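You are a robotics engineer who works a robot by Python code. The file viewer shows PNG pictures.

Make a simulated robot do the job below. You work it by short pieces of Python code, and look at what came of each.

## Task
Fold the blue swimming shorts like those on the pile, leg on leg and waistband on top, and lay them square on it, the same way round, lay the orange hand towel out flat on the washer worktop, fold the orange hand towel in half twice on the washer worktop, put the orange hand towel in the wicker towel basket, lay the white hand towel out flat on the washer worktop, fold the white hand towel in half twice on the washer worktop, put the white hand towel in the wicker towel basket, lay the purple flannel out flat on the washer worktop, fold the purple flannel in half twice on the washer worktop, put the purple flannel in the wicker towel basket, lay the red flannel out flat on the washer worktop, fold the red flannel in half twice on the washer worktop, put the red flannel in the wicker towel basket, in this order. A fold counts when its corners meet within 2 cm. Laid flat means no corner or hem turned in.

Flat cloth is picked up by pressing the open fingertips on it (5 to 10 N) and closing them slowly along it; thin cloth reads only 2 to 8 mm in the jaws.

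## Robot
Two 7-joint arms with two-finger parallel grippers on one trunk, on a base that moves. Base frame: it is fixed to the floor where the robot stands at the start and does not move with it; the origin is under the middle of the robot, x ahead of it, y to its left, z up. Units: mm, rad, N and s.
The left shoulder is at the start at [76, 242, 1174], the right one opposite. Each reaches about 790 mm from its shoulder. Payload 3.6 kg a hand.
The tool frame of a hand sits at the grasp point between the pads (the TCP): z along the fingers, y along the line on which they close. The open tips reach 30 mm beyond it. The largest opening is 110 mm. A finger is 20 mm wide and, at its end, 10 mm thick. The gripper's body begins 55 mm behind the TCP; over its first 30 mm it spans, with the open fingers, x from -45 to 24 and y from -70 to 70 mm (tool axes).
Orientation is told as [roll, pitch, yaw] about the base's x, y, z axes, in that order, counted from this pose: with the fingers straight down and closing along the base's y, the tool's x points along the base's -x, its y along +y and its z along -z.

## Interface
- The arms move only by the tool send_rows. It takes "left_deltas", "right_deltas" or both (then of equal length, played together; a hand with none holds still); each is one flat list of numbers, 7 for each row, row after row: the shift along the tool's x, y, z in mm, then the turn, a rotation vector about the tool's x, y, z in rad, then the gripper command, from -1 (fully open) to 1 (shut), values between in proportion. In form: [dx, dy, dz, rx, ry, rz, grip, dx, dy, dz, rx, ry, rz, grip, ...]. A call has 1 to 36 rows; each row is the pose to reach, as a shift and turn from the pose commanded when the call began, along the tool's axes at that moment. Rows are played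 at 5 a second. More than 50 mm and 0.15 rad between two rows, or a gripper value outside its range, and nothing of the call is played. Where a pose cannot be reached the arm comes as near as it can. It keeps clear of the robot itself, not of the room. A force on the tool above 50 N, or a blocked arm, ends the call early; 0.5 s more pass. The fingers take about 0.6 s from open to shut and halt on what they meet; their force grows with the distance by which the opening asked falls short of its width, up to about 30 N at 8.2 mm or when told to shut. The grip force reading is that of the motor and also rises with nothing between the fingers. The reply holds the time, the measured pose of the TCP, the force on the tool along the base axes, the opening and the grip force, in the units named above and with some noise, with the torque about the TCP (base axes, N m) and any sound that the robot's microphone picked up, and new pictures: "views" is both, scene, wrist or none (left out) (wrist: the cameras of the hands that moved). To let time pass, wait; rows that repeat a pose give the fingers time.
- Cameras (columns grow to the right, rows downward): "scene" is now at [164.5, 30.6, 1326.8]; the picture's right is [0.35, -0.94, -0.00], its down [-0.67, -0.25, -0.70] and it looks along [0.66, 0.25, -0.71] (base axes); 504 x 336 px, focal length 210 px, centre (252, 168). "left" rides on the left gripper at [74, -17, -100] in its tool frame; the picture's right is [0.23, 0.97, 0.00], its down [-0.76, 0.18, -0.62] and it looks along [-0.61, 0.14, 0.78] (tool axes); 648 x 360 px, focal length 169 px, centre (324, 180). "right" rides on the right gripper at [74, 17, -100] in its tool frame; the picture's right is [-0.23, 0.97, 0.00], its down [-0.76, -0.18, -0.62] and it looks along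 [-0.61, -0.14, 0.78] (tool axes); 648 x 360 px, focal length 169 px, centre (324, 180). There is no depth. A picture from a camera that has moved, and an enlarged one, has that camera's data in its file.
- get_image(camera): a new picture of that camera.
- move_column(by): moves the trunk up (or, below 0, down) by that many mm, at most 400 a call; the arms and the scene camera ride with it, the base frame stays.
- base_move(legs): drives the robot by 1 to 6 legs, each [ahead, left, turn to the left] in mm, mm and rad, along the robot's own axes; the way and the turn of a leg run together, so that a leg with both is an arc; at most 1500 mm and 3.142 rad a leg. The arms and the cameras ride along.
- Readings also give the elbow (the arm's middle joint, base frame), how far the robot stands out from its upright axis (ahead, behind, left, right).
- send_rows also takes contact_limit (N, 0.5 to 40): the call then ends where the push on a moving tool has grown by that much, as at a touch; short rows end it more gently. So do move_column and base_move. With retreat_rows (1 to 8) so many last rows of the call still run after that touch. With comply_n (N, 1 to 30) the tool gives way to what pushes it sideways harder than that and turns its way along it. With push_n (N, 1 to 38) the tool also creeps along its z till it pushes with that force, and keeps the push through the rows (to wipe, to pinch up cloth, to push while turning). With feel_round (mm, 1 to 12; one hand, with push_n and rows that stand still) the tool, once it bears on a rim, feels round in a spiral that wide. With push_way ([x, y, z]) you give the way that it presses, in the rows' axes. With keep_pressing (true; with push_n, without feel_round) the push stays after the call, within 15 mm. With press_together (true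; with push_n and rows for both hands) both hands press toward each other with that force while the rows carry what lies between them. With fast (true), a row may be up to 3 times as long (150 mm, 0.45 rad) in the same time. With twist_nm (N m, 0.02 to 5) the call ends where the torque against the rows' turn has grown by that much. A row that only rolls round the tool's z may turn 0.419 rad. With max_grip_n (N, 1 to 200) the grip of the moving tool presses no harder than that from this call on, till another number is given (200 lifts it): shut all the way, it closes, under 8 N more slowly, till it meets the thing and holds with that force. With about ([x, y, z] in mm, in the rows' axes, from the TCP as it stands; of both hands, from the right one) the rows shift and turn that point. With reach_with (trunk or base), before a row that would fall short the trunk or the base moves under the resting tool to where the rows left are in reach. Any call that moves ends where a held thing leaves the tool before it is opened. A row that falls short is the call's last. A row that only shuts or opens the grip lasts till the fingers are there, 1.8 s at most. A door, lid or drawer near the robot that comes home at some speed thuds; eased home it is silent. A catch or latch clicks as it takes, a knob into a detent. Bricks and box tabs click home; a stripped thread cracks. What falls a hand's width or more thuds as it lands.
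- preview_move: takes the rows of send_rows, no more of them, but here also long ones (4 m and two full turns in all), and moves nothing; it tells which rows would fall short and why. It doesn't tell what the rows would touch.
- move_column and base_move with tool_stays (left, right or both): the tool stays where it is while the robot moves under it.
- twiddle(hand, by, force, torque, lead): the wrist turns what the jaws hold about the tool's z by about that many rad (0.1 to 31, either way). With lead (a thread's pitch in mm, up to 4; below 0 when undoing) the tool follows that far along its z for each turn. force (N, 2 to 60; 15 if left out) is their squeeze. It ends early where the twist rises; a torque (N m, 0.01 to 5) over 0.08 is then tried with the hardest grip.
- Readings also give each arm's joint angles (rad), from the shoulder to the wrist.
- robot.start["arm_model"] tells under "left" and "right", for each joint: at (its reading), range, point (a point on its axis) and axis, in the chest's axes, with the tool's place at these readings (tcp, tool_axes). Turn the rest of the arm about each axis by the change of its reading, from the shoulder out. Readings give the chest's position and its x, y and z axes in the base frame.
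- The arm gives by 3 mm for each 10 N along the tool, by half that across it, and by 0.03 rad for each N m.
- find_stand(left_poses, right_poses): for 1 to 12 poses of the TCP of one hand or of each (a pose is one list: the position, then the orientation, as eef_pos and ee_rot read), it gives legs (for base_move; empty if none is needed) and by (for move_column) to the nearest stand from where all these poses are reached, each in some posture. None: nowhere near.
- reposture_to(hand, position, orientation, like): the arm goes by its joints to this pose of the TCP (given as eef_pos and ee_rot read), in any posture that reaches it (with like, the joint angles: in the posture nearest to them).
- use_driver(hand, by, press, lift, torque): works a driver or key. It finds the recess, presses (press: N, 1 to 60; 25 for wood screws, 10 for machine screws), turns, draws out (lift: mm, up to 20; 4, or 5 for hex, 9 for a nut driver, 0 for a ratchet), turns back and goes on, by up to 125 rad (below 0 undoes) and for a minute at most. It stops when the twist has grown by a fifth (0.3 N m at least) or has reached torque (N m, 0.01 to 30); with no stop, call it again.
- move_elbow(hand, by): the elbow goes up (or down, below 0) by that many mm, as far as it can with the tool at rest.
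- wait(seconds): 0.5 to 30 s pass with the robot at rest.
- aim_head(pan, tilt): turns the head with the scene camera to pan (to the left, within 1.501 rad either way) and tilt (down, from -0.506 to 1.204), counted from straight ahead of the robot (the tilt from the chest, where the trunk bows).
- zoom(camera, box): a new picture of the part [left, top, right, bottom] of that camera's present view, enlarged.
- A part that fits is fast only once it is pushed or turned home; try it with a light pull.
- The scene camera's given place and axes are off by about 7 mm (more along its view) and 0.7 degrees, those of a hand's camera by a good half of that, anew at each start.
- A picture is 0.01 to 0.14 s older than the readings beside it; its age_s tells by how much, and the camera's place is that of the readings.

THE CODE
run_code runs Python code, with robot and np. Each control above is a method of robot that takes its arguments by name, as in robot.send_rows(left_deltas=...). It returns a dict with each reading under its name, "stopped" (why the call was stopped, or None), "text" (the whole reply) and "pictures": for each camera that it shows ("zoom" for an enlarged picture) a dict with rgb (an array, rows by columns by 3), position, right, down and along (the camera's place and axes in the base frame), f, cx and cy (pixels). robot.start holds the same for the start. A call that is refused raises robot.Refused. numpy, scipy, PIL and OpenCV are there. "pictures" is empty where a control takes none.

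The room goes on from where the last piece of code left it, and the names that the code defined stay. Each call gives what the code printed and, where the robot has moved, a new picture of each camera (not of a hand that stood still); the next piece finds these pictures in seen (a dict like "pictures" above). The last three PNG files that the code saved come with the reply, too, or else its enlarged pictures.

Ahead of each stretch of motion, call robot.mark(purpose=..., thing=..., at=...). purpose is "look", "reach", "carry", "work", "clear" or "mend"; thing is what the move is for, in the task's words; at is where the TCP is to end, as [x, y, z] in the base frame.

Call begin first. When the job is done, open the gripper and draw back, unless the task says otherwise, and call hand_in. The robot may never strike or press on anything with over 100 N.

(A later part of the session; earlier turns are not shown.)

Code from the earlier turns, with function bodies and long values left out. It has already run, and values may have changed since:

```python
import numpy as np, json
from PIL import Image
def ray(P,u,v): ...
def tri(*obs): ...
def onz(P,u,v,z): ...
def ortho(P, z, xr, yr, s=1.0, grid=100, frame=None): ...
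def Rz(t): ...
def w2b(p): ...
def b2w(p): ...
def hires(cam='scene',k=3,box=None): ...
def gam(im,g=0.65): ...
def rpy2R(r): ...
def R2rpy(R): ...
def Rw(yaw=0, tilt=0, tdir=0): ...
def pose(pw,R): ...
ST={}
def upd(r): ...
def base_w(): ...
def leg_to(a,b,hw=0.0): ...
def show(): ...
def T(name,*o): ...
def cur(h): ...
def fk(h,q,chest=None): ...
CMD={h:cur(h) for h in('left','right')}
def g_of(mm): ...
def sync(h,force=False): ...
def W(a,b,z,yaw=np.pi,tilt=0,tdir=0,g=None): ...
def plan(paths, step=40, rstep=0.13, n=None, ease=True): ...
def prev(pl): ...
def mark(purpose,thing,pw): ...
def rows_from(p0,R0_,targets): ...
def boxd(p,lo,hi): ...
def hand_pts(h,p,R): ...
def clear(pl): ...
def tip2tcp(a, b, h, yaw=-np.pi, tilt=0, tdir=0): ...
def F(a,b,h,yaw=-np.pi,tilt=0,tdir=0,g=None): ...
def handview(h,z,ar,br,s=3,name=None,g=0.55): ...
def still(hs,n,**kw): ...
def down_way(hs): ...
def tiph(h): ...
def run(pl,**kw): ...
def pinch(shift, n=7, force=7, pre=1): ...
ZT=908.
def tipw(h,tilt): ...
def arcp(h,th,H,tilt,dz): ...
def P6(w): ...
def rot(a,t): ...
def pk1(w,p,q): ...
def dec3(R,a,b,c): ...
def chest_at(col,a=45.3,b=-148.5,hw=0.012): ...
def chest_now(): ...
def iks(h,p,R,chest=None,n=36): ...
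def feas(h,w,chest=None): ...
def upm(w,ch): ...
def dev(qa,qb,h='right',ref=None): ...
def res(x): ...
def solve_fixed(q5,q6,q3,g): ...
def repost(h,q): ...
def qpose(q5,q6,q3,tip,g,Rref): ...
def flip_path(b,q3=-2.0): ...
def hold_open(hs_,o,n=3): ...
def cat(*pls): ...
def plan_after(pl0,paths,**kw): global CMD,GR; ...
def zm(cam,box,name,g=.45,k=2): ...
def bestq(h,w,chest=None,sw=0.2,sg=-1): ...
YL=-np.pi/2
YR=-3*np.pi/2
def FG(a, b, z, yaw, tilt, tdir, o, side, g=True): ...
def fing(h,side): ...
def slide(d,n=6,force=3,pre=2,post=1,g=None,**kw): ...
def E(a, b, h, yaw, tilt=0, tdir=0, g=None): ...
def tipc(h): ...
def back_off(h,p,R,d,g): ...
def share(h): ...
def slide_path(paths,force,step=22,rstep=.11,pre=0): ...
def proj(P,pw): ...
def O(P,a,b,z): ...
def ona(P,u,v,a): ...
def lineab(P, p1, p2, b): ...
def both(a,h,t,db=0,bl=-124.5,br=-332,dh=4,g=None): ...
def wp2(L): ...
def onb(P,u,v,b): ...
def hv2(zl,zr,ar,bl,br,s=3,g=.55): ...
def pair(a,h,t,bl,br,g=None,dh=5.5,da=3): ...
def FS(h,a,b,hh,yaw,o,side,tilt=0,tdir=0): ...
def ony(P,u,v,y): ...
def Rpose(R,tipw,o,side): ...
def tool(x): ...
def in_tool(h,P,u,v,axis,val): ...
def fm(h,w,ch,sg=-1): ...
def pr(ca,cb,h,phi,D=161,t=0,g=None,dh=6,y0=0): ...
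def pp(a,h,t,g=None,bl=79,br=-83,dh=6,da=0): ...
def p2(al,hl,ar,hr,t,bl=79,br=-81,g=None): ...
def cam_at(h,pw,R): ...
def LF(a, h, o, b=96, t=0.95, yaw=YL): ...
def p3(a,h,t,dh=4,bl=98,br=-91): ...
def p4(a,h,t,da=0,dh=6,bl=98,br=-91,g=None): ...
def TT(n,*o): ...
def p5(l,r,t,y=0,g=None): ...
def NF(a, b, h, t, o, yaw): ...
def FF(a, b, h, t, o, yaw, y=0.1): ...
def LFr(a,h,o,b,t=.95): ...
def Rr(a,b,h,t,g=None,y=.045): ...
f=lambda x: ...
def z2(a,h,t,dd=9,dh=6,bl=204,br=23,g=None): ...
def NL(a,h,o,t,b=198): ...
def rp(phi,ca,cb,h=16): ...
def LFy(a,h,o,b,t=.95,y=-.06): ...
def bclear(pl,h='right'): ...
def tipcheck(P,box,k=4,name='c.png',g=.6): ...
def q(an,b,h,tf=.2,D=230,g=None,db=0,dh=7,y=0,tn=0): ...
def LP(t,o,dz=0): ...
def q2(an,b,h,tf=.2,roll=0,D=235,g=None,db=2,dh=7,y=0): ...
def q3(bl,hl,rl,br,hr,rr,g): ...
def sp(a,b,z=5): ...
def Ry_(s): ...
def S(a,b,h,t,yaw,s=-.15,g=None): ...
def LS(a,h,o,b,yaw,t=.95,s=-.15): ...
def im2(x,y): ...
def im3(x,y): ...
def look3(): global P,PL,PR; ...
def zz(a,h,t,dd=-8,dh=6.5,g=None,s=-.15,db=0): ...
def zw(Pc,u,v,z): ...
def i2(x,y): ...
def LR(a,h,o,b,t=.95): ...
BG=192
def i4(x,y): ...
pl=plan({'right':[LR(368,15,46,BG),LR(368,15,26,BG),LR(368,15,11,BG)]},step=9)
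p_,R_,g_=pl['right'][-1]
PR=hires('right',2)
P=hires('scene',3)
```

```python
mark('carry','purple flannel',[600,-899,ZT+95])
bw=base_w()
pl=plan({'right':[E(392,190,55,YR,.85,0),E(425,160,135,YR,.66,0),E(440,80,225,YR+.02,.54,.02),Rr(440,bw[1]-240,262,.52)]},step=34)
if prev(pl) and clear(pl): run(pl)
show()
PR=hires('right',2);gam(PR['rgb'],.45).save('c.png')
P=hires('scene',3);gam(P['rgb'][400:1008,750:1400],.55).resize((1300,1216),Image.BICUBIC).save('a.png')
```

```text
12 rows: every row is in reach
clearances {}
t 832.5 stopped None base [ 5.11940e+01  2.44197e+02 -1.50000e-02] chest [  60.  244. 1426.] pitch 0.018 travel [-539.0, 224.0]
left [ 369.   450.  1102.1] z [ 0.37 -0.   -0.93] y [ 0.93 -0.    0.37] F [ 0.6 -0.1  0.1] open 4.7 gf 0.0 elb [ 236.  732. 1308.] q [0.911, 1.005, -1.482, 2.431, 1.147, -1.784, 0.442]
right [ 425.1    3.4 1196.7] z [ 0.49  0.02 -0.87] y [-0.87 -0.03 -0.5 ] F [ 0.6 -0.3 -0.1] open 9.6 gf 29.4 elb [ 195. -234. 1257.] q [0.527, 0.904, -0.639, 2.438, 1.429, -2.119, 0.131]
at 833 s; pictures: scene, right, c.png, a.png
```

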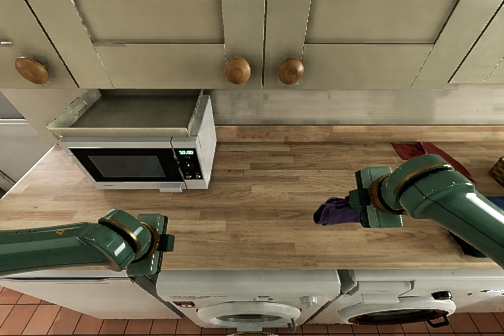

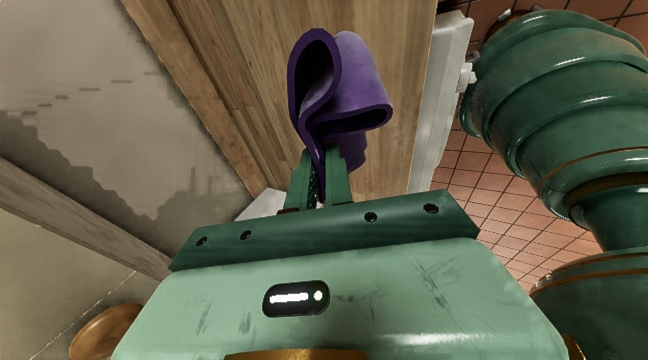

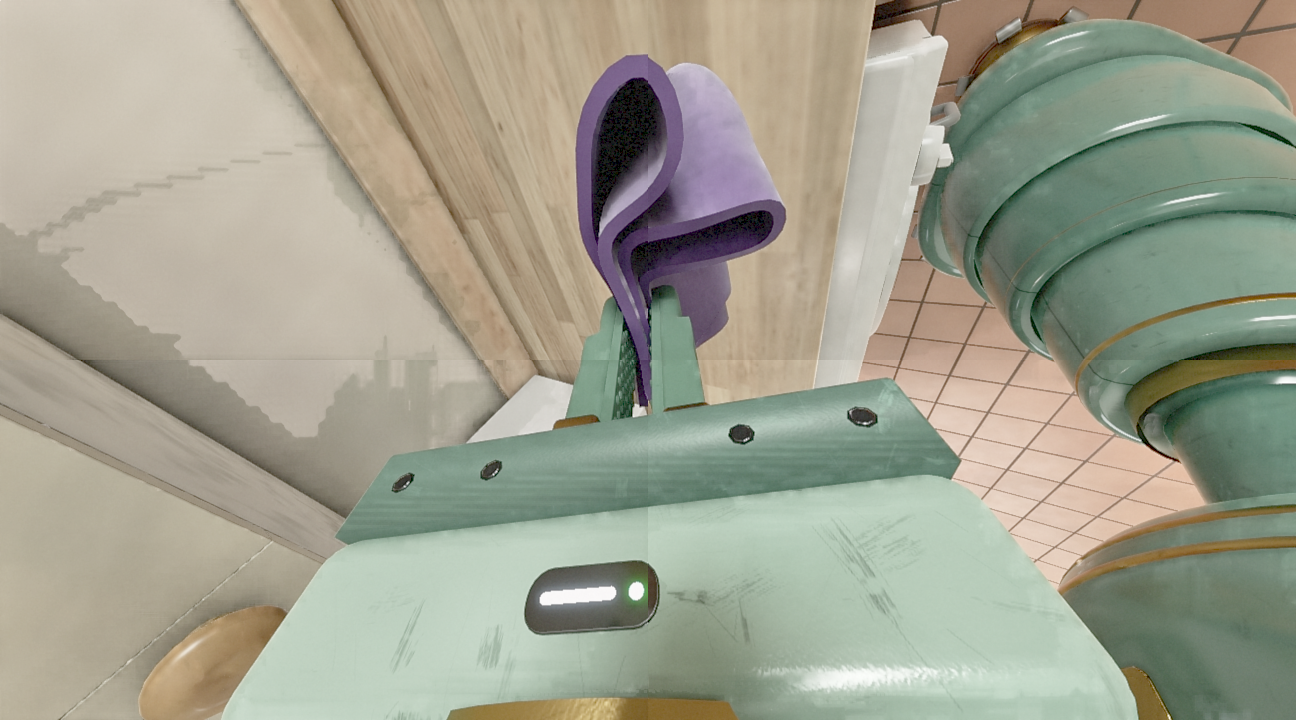

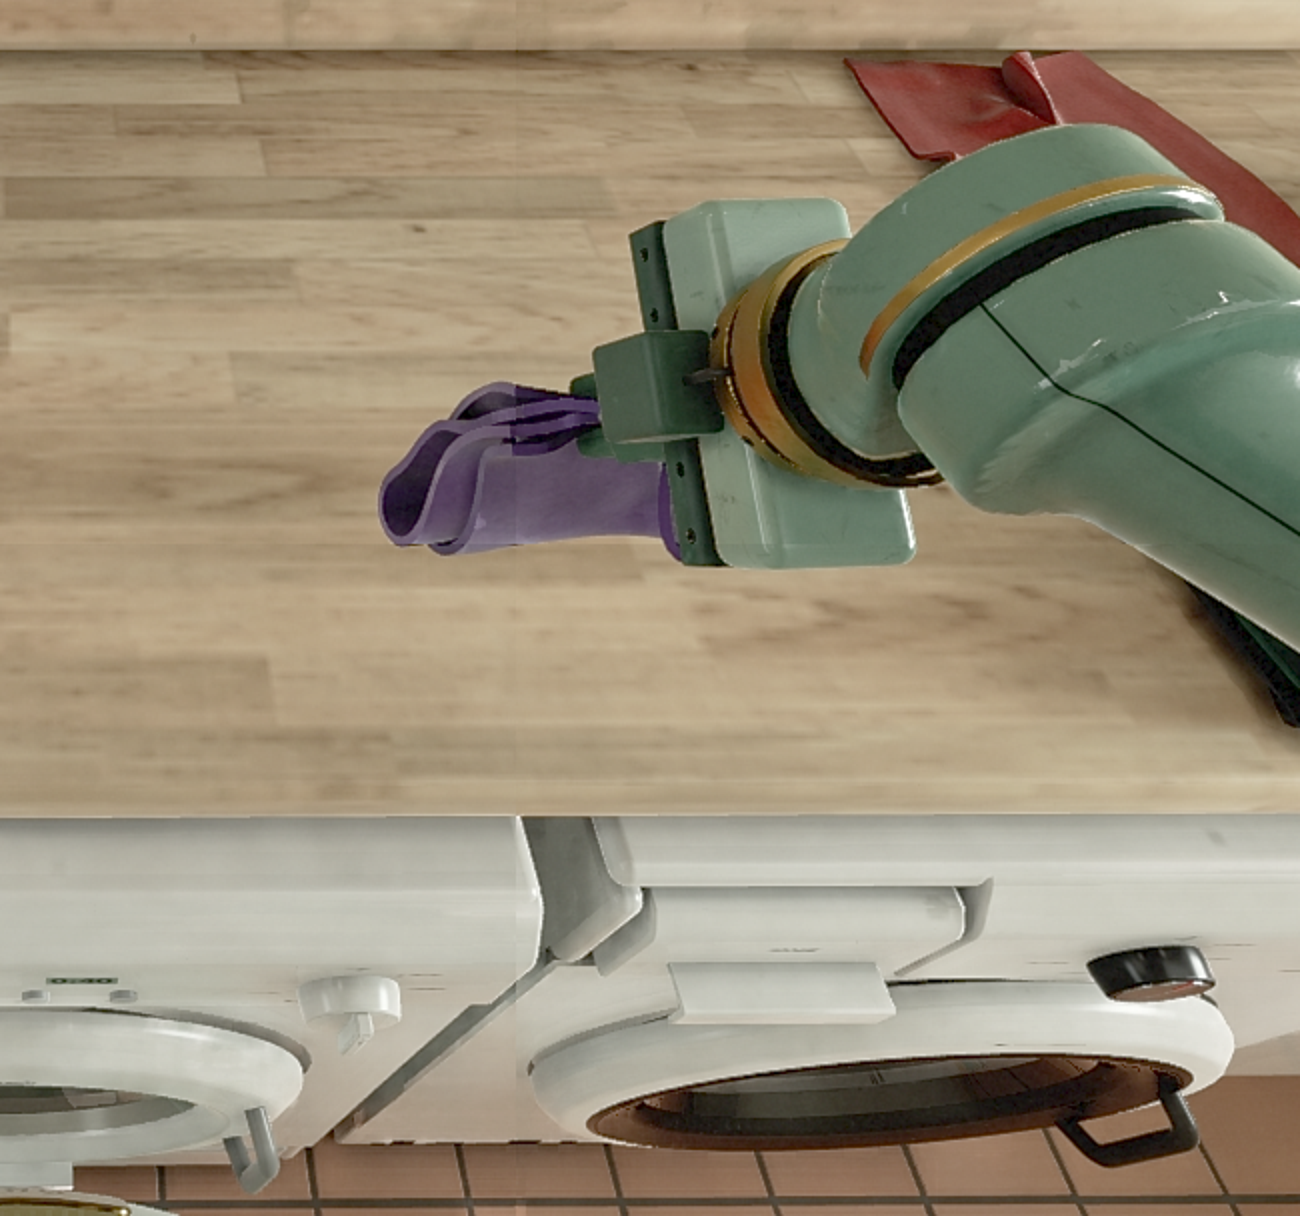

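```python
r=upd(robot.base_move(legs=[leg_to(38,-660,0)]))
for h in('left','right'): sync(h,True)
print(r['stopped']);show();print(tipc('right'))
P=hires('scene',3);gam(ortho(P,ZT+40,(380,1000),(-1080,-380),s=1.8,grid=100,frame=w2b),.6).save('a.png')
PR=hires('right',2);gam(PR['rgb'],.55).save('c.png')
```

```text
None
t 839.3 stopped None base [ 4.10260e+01 -6.59246e+02  1.00000e-03] chest [  50. -659. 1426.] pitch 0.017 travel [-539.0, 224.0]
left [ 355.6 -448.7 1101.9] z [ 0.37  0.   -0.93] y [0.93 0.01 0.37] F [ 0.5 -0.2  0.2] open 4.7 gf 0.0 elb [ 218. -169. 1308.] q [0.911, 1.004, -1.482, 2.431, 1.148, -1.784, 0.442]
right [ 418.9 -893.7 1196.3] z [ 0.49  0.03 -0.87] y [-0.87 -0.05 -0.5 ] F [ 0.5 -0.2  0.2] open 9.6 gf 29.4 elb [  192. -1135.  1257.] q [0.527, 0.904, -0.641, 2.438, 1.429, -2.119, 0.133]
[ 433.7 -892.9  262.2]
at 840 s; pictures: scene, right, left, a.png, c.png
```

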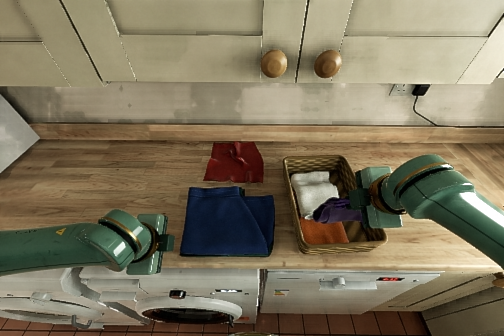

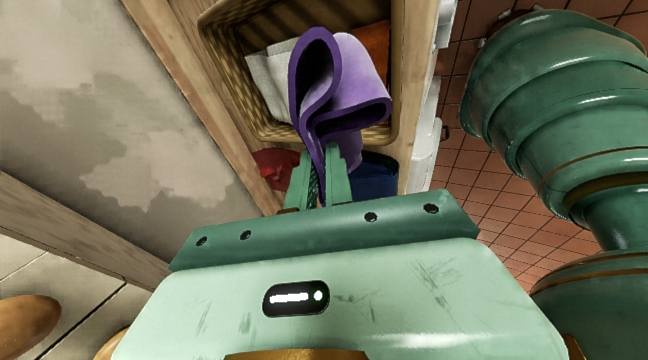

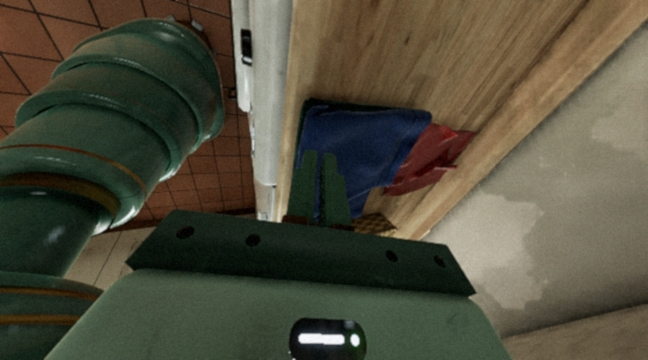

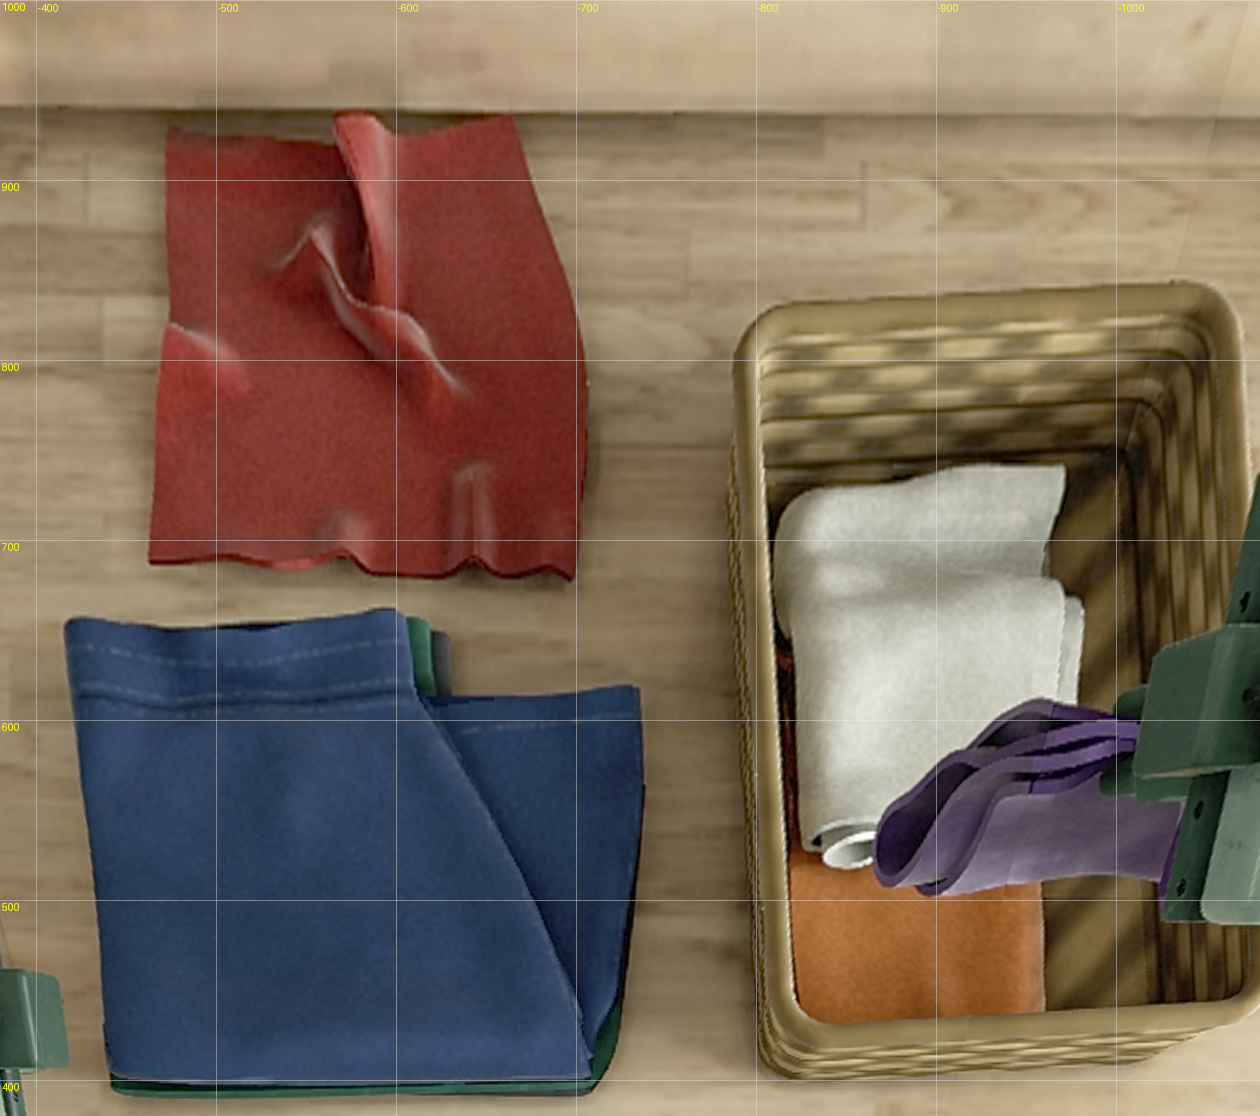

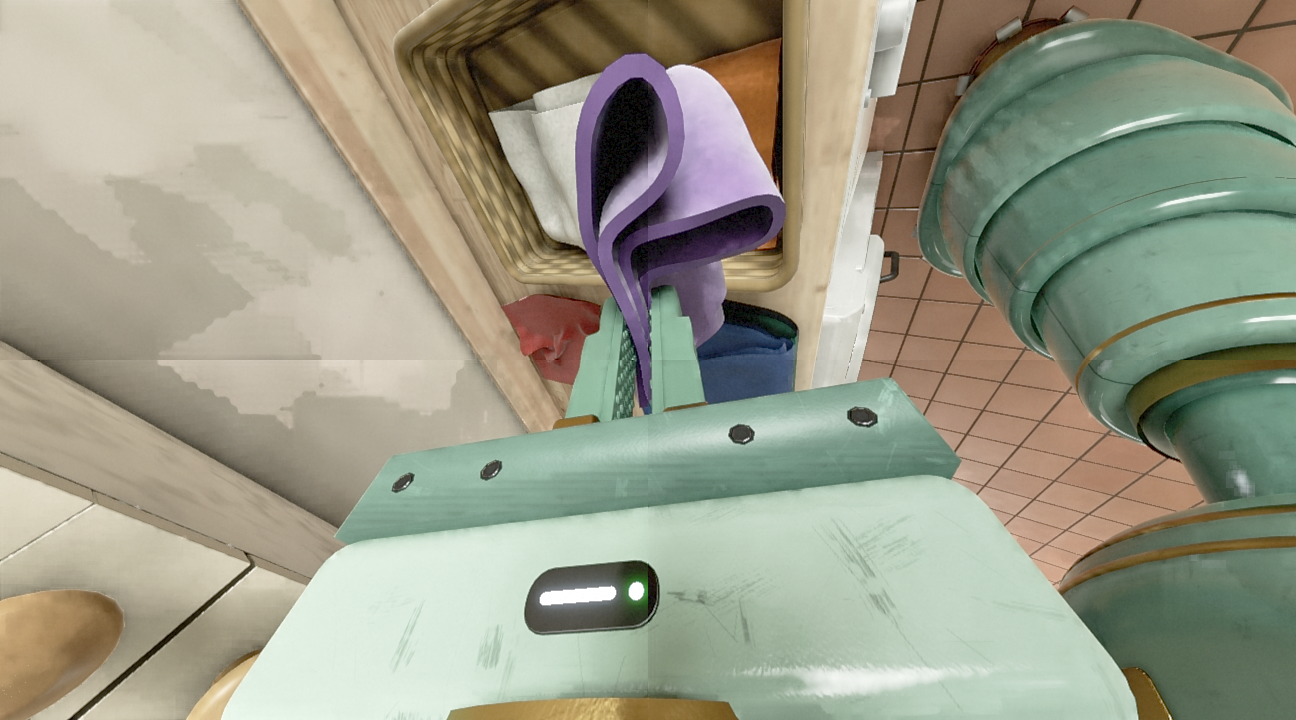

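```python
pl=plan({'right':[Rr(520,-884,250,.58),Rr(620,-880,222,.68),Rr(698,-877,190,.72),Rr(724,-876,166,.72),Rr(706,-878,148,.74),Rr(668,-882,130,.77),Rr(638,-886,112,.8)]},step=28)
if prev(pl) and clear(pl) and bclear(pl): run(pl)
show();print(tipc('right'))
P=hires('scene',3);gam(ortho(P,ZT+55,(420,800),(-1050,-780),s=3,grid=50,frame=w2b),.6).save('a.png')
PR=hires('right',2);gam(PR['rgb'],.55).save('c.png')
```

```text
17 rows: every row is in reach
clearances {}
basket rim clearance 56
t 843.5 stopped None base [ 4.10860e+01 -6.59055e+02  1.00000e-03] chest [  50. -660. 1426.] pitch 0.018 travel [-539.0, 224.0]
left [ 355.7 -448.7 1101.9] z [ 0.37  0.   -0.93] y [0.93 0.01 0.37] F [ 0.2 -0.2  0.4] open 4.7 gf 0.0 elb [ 218. -169. 1308.] q [0.913, 1.005, -1.482, 2.433, 1.15, -1.785, 0.443]
right [ 616.3 -886.7 1041.2] z [ 0.71  0.03 -0.7 ] y [-0.7  -0.03 -0.71] F [ 0.7 -0.2  0.1] open 9.6 gf 29.3 elb [  232. -1039.  1195.] q [0.552, 0.522, -0.77, 1.489, 0.524, -1.08, -0.559]
[ 637.7 -885.8  112.2]
at 844 s; pictures: scene, right, a.png, c.png
```

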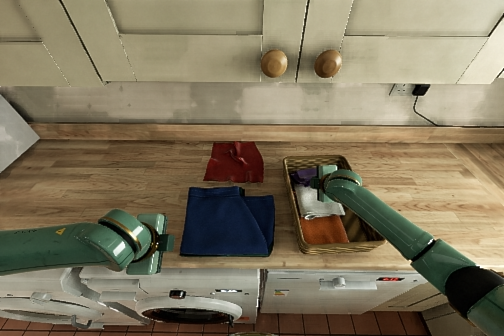

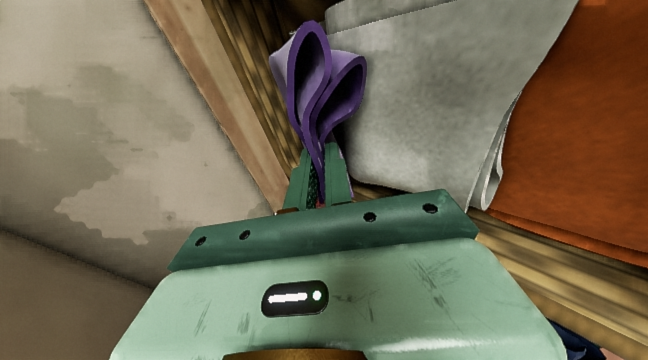

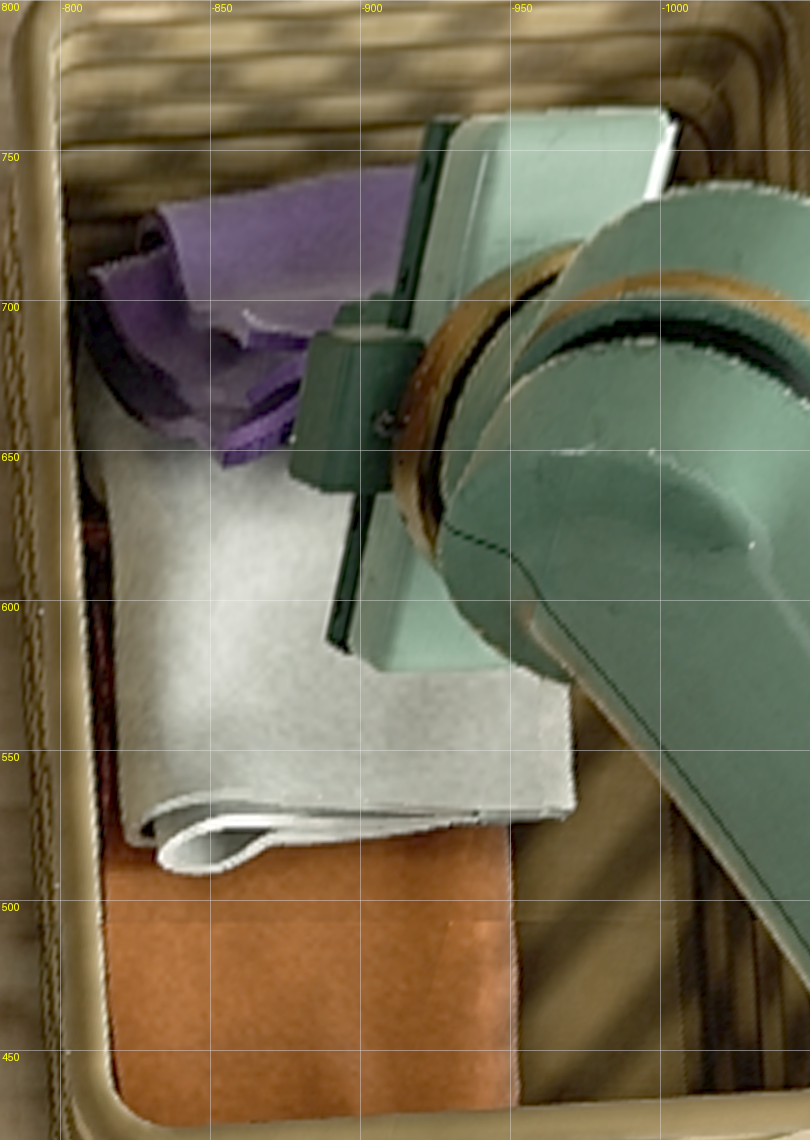

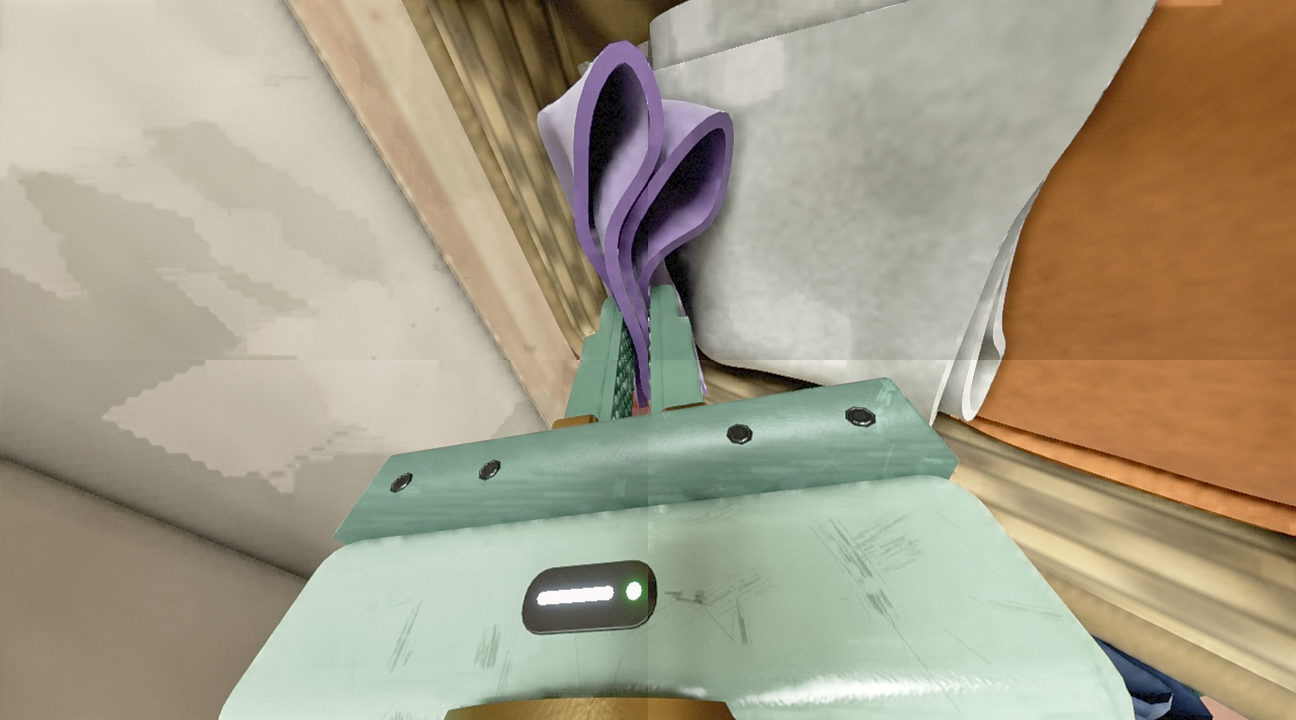

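```python
pl=plan({'right':[Rr(616,-888,92,.7),Rr(604,-889,75,.55)]},step=14,rstep=.08)
ok=prev(pl) and clear(pl) and bclear(pl)
if ok:
    run(pl)
    print(tipc('right'),b2w(ST['right_ft_force']).round(1))
    mark('clear','purple flannel',[540,-889,ZT+200])
    def FR(a,h,t,o,b=-889): return FF(a,b,h,t,o,YR,.045)
    pl=plan({'right':[FR(609,81,.53,26),FR(610,91,.5,50),FR(596,120,.5,56),FR(560,185,.5,56)]},step=14)
    if prev(pl) and bclear(pl): run(pl)
show()
P=hires('scene',3);gam(ortho(P,ZT+62,(420,800),(-1050,-780),s=3,grid=50,frame=w2b),.6).save('a.png')
PR=hires('right',2);gam(PR['rgb'],.5).save('c.png')
```

```text
6 rows: every row is in reach
clearances {}
basket rim clearance 53
[ 604.6 -889.2   76.6] [ 2.  -0.1  2.8]
11 rows: every row is in reach
basket rim clearance 51
t 847.7 stopped None base [ 4.10860e+01 -6.59055e+02  1.00000e-03] chest [  50. -660. 1426.] pitch 0.018 travel [-539.0, 224.0]
left [ 355.5 -448.9 1102. ] z [ 0.37  0.   -0.93] y [0.93 0.01 0.37] F [ 0.3 -0.2  0.3] open 4.7 gf 0.0 elb [ 218. -169. 1308.] q [0.913, 1.005, -1.482, 2.433, 1.15, -1.785, 0.443]
right [ 520.8 -891.  1106. ] z [ 0.48  0.02 -0.88] y [-0.88 -0.04 -0.48] F [ 0.7 -0.3  0.3] open 55.9 gf 0.1 elb [  217. -1084.  1217.] q [0.541, 0.688, -0.707, 1.929, 1.08, -1.754, -0.297]
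at 848 s; pictures: scene, right, a.png, c.png
```

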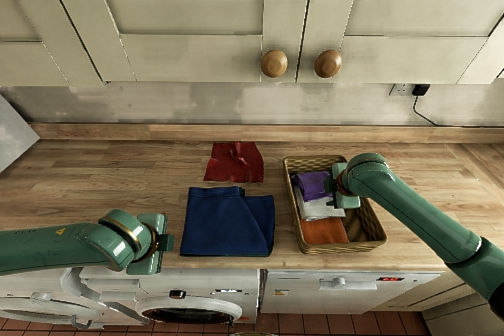

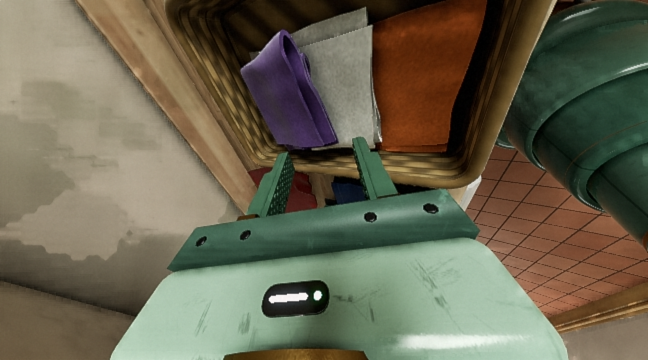

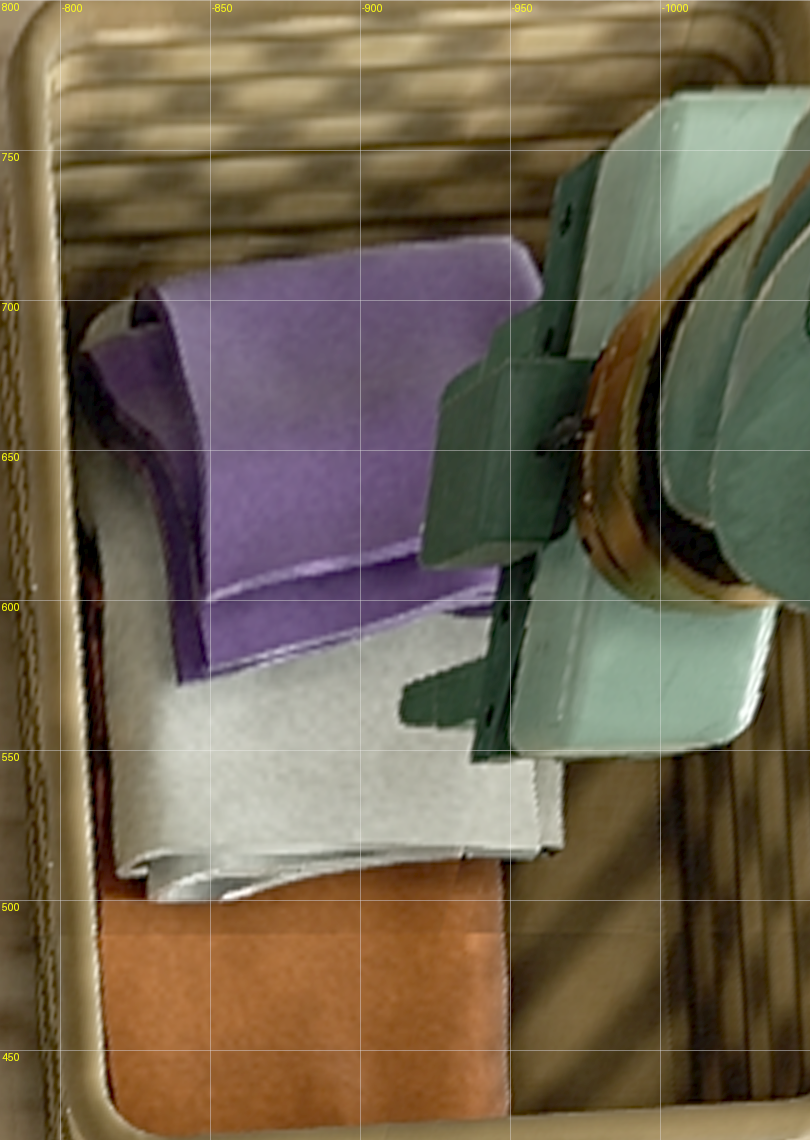

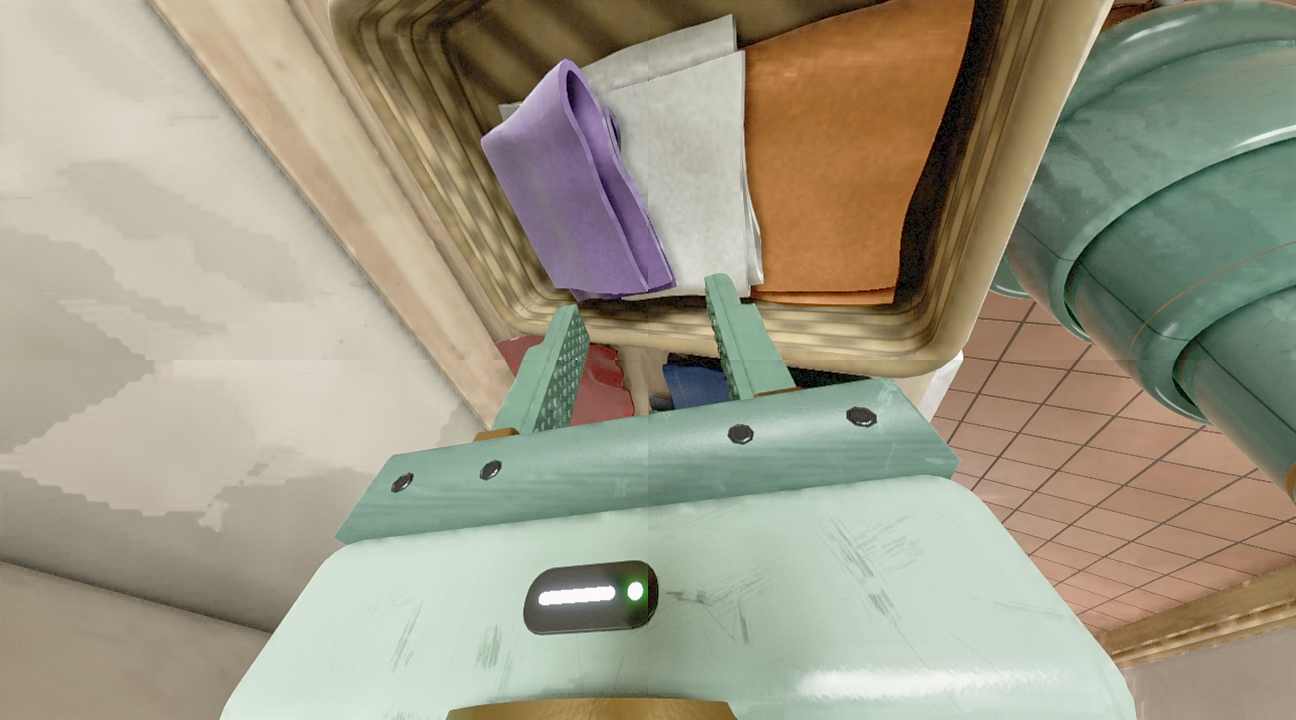

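```python
ZR=zm('right',[260,15,400,165],'c.png',g=.45,k=2)
ZR2=zm('right',[300,115,360,160],'b.png',g=.45,k=2)
ZS=zm('scene',[292,165,346,225],'a.png',g=.5,k=2)
```

```text
at 848 s; pictures: c.png, b.png, a.png
```

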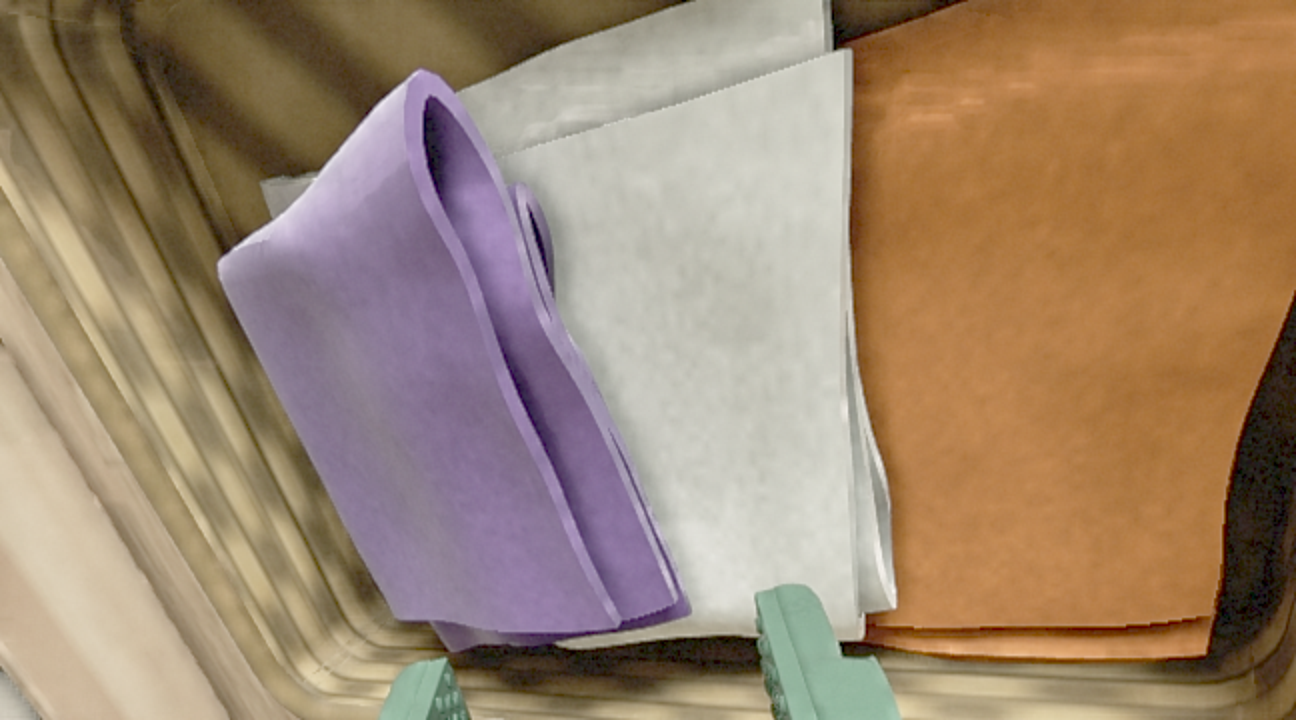

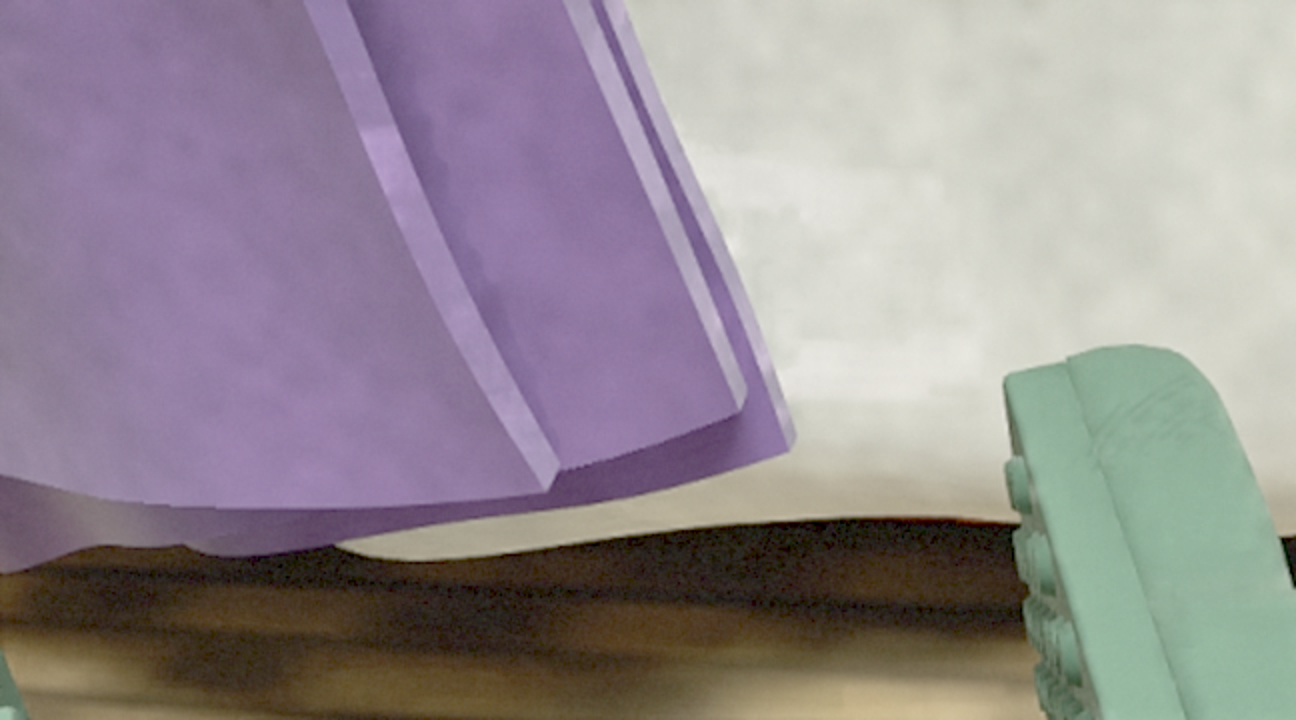

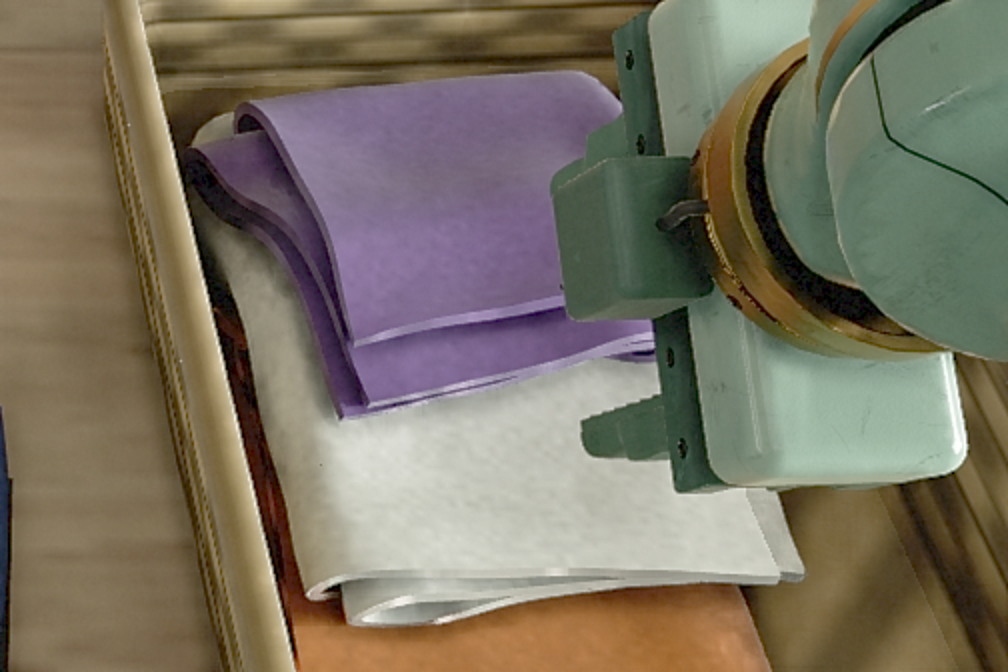

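```python
c2=TT('L2',(ZS,340,416),(ZR2,790,449));c3=TT('L3',(ZS,367,403),(ZR2,738,412));c4=TT('L4',(ZS,353,342),(ZR2,548,490))
for n,x,y in(('23',c2,c3),('24',c2,c4),('34',c3,c4)): print(n,np.linalg.norm((x-y)[:2]).round(1),np.linalg.norm(x-y).round(1))
w1=TT('white top',(ZS,779,576),(PR,743,51));w2=TT('white low',(ZS,803,574),(PR,732,15))
print(np.linalg.norm((w1-w2)[:2]).round(1),np.linalg.norm(w1-w2).round(1))
print(b2w(PR['position'])-[0,0,ZT],b2w(ZS['position'])-[0,0,ZT])
```

```text
L2 [ 575.7 -839.5   62.7] [2.9 2.9]
L3 [ 576.8 -846.9   68.9] [3.3 3.3]
L4 [ 592.2 -843.5   80.1] [3.6 3.6]
23 7.5 9.7
24 17.0 24.4
34 15.8 19.4
white top [ 530.5 -969.6   40.7] [1.1 1.1]
white low [ 541.3 -985.4   24.3] [1. 1.]
19.1 25.2
[ 461.84816319 -968.2788721   277.7       ] [ 147.67201594 -659.16748684  669.3       ]
at 848 s; pictures: none, as the robot has not moved
```

```python
ZR3=zm('right',[335,0,400,45],'b.png',g=1.3,k=2)
ZS3=zm('scene',[328,205,352,223],'a.png',g=1.2,k=2)
```

```text
at 848 s; pictures: b.png, a.png
```

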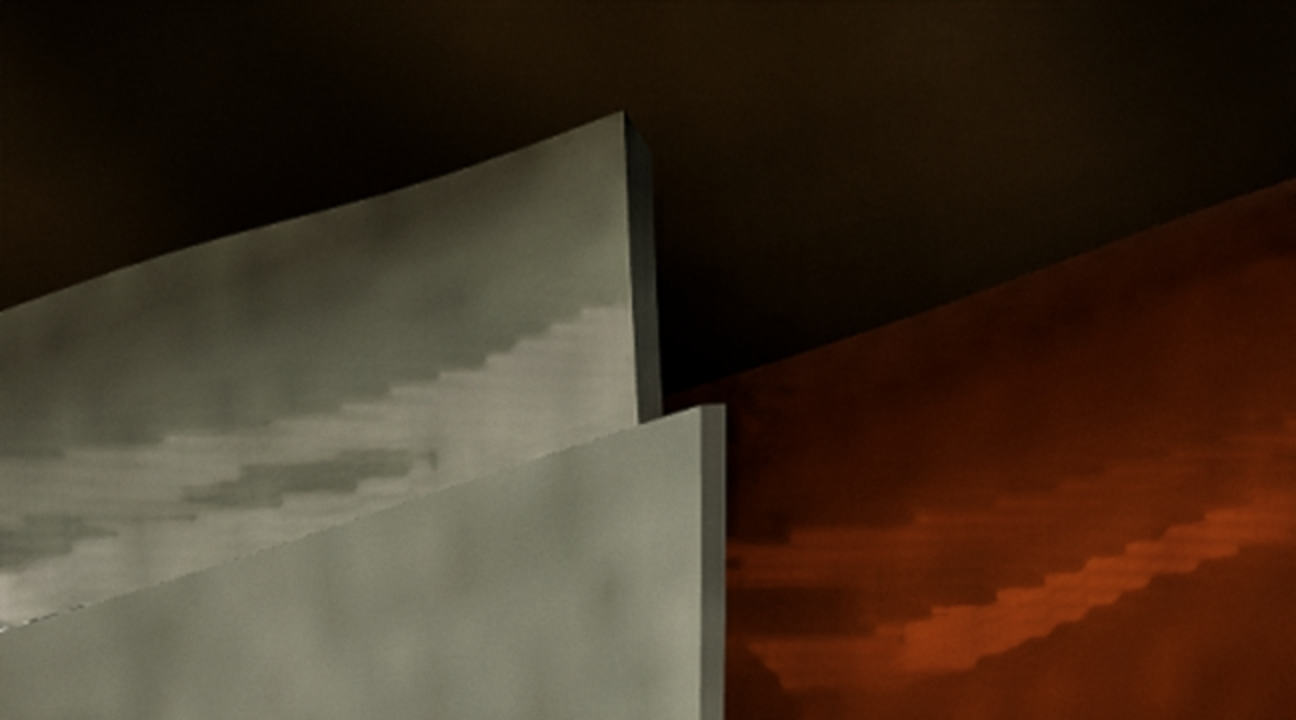

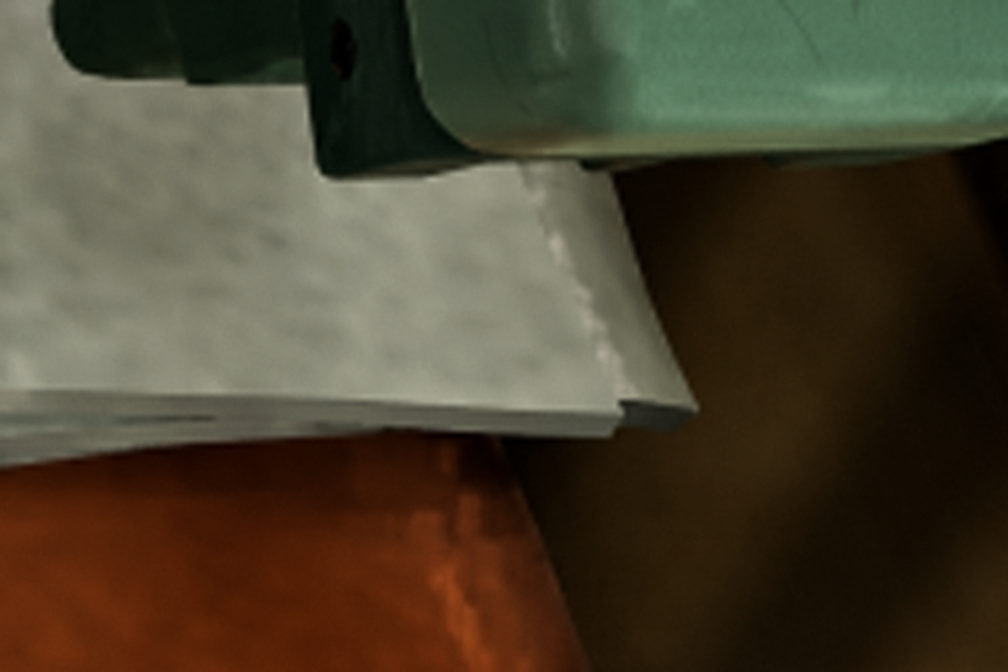

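```python
w1=TT('white top',(ZS3,622,411),(ZR3,701,406));w2=TT('white low',(ZS3,698,407),(ZR3,624,112))
print(np.linalg.norm((w1-w2)[:2]).round(1),np.linalg.norm(w1-w2).round(1))
TT('white near-left top',(ZS,335,575),(ZR,862,640))
TT('purple top fold end',(ZS,583,72),(ZR,219,265))
```

```text
white top [ 531.  -969.9   40.9] [1.3 1.3]
white low [ 540.5 -985.8   26. ] [1.2 1.2]
18.5 23.7
white near-left top [ 522.8 -830.4   54.7] [1.9 1.9]
purple top fold end [ 725.6 -953.7   63.3] [5. 5.]
at 848 s; pictures: none, as the robot has not moved
```

```python
gam(ortho(P,ZT+3,(640,1010),(-760,-400),s=3,grid=50,frame=w2b),.6).save('a.png')
def LL(a,h,o,b,t=.95): return LS(a,h,o,b,YL,t,0)
def pose_of(w):
    R=w['R'] if 'R' in w else Rw(w['yaw'],w['tilt'],w['tdir'])
    return w2b(w['p']),R
for a_ in (800,838):
  for t in (.8,.95,1.05):
    pl=plan({'left':[LL(600,150,80,-470,.7),LL(a_,14,80,-492,t)]},step=48)
    print(a_,t,end=' ');prev(pl)
```

```text
800 0.8 13 rows: left hand would fall short: row 11, 12, 13 (row 11: the arm is stretched; short by 42.0 mm and 0.017 rad; the last pose is in reach with the trunk moved by -300.0 mm; with reach_with the robot looks for a place from which the rows are in reach)
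800 0.95 13 rows: left hand would fall short: row 11, 12, 13 (row 11: the arm is stretched; short by 28.0 mm and 0.017 rad; the last pose is in reach with the trunk moved by -250.0 mm; with reach_with the robot looks for a place from which the rows are in reach)
800 1.05 13 rows: left hand would fall short: row 11, 12, 13 (row 11: the arm is stretched; short by 22.0 mm and 0.035 rad; the last pose is in reach with the trunk moved by -200.0 mm; with reach_with the robot looks for a place from which the rows are in reach)
838 0.8 14 rows: left hand would fall short: row 11, 12, 13, 14 (row 11: the arm is stretched; short by 31.0 mm and 0.017 rad; the last pose is in reach with the trunk moved by -350.0 mm; with reach_with the robot looks for a place from which the rows are in reach)
838 0.95 13 rows: left hand would fall short: row 10, 11, 12, 13 (row 10: the arm is stretched; short by 11.0 mm and 0.0 rad; the last pose is in reach with the trunk moved by -300.0 mm; with reach_with the robot looks for a place from which the rows are in reach)
838 1.05 13 rows: left hand would fall short: row 10, 11, 12, 13 (row 10: the arm is stretched; short by 5.0 mm and 0.0 rad; the last pose is in reach with the trunk moved by -300.0 mm; with reach_with the robot looks for a place from which the rows are in reach)
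at 848 s; pictures: scene, a.png
```

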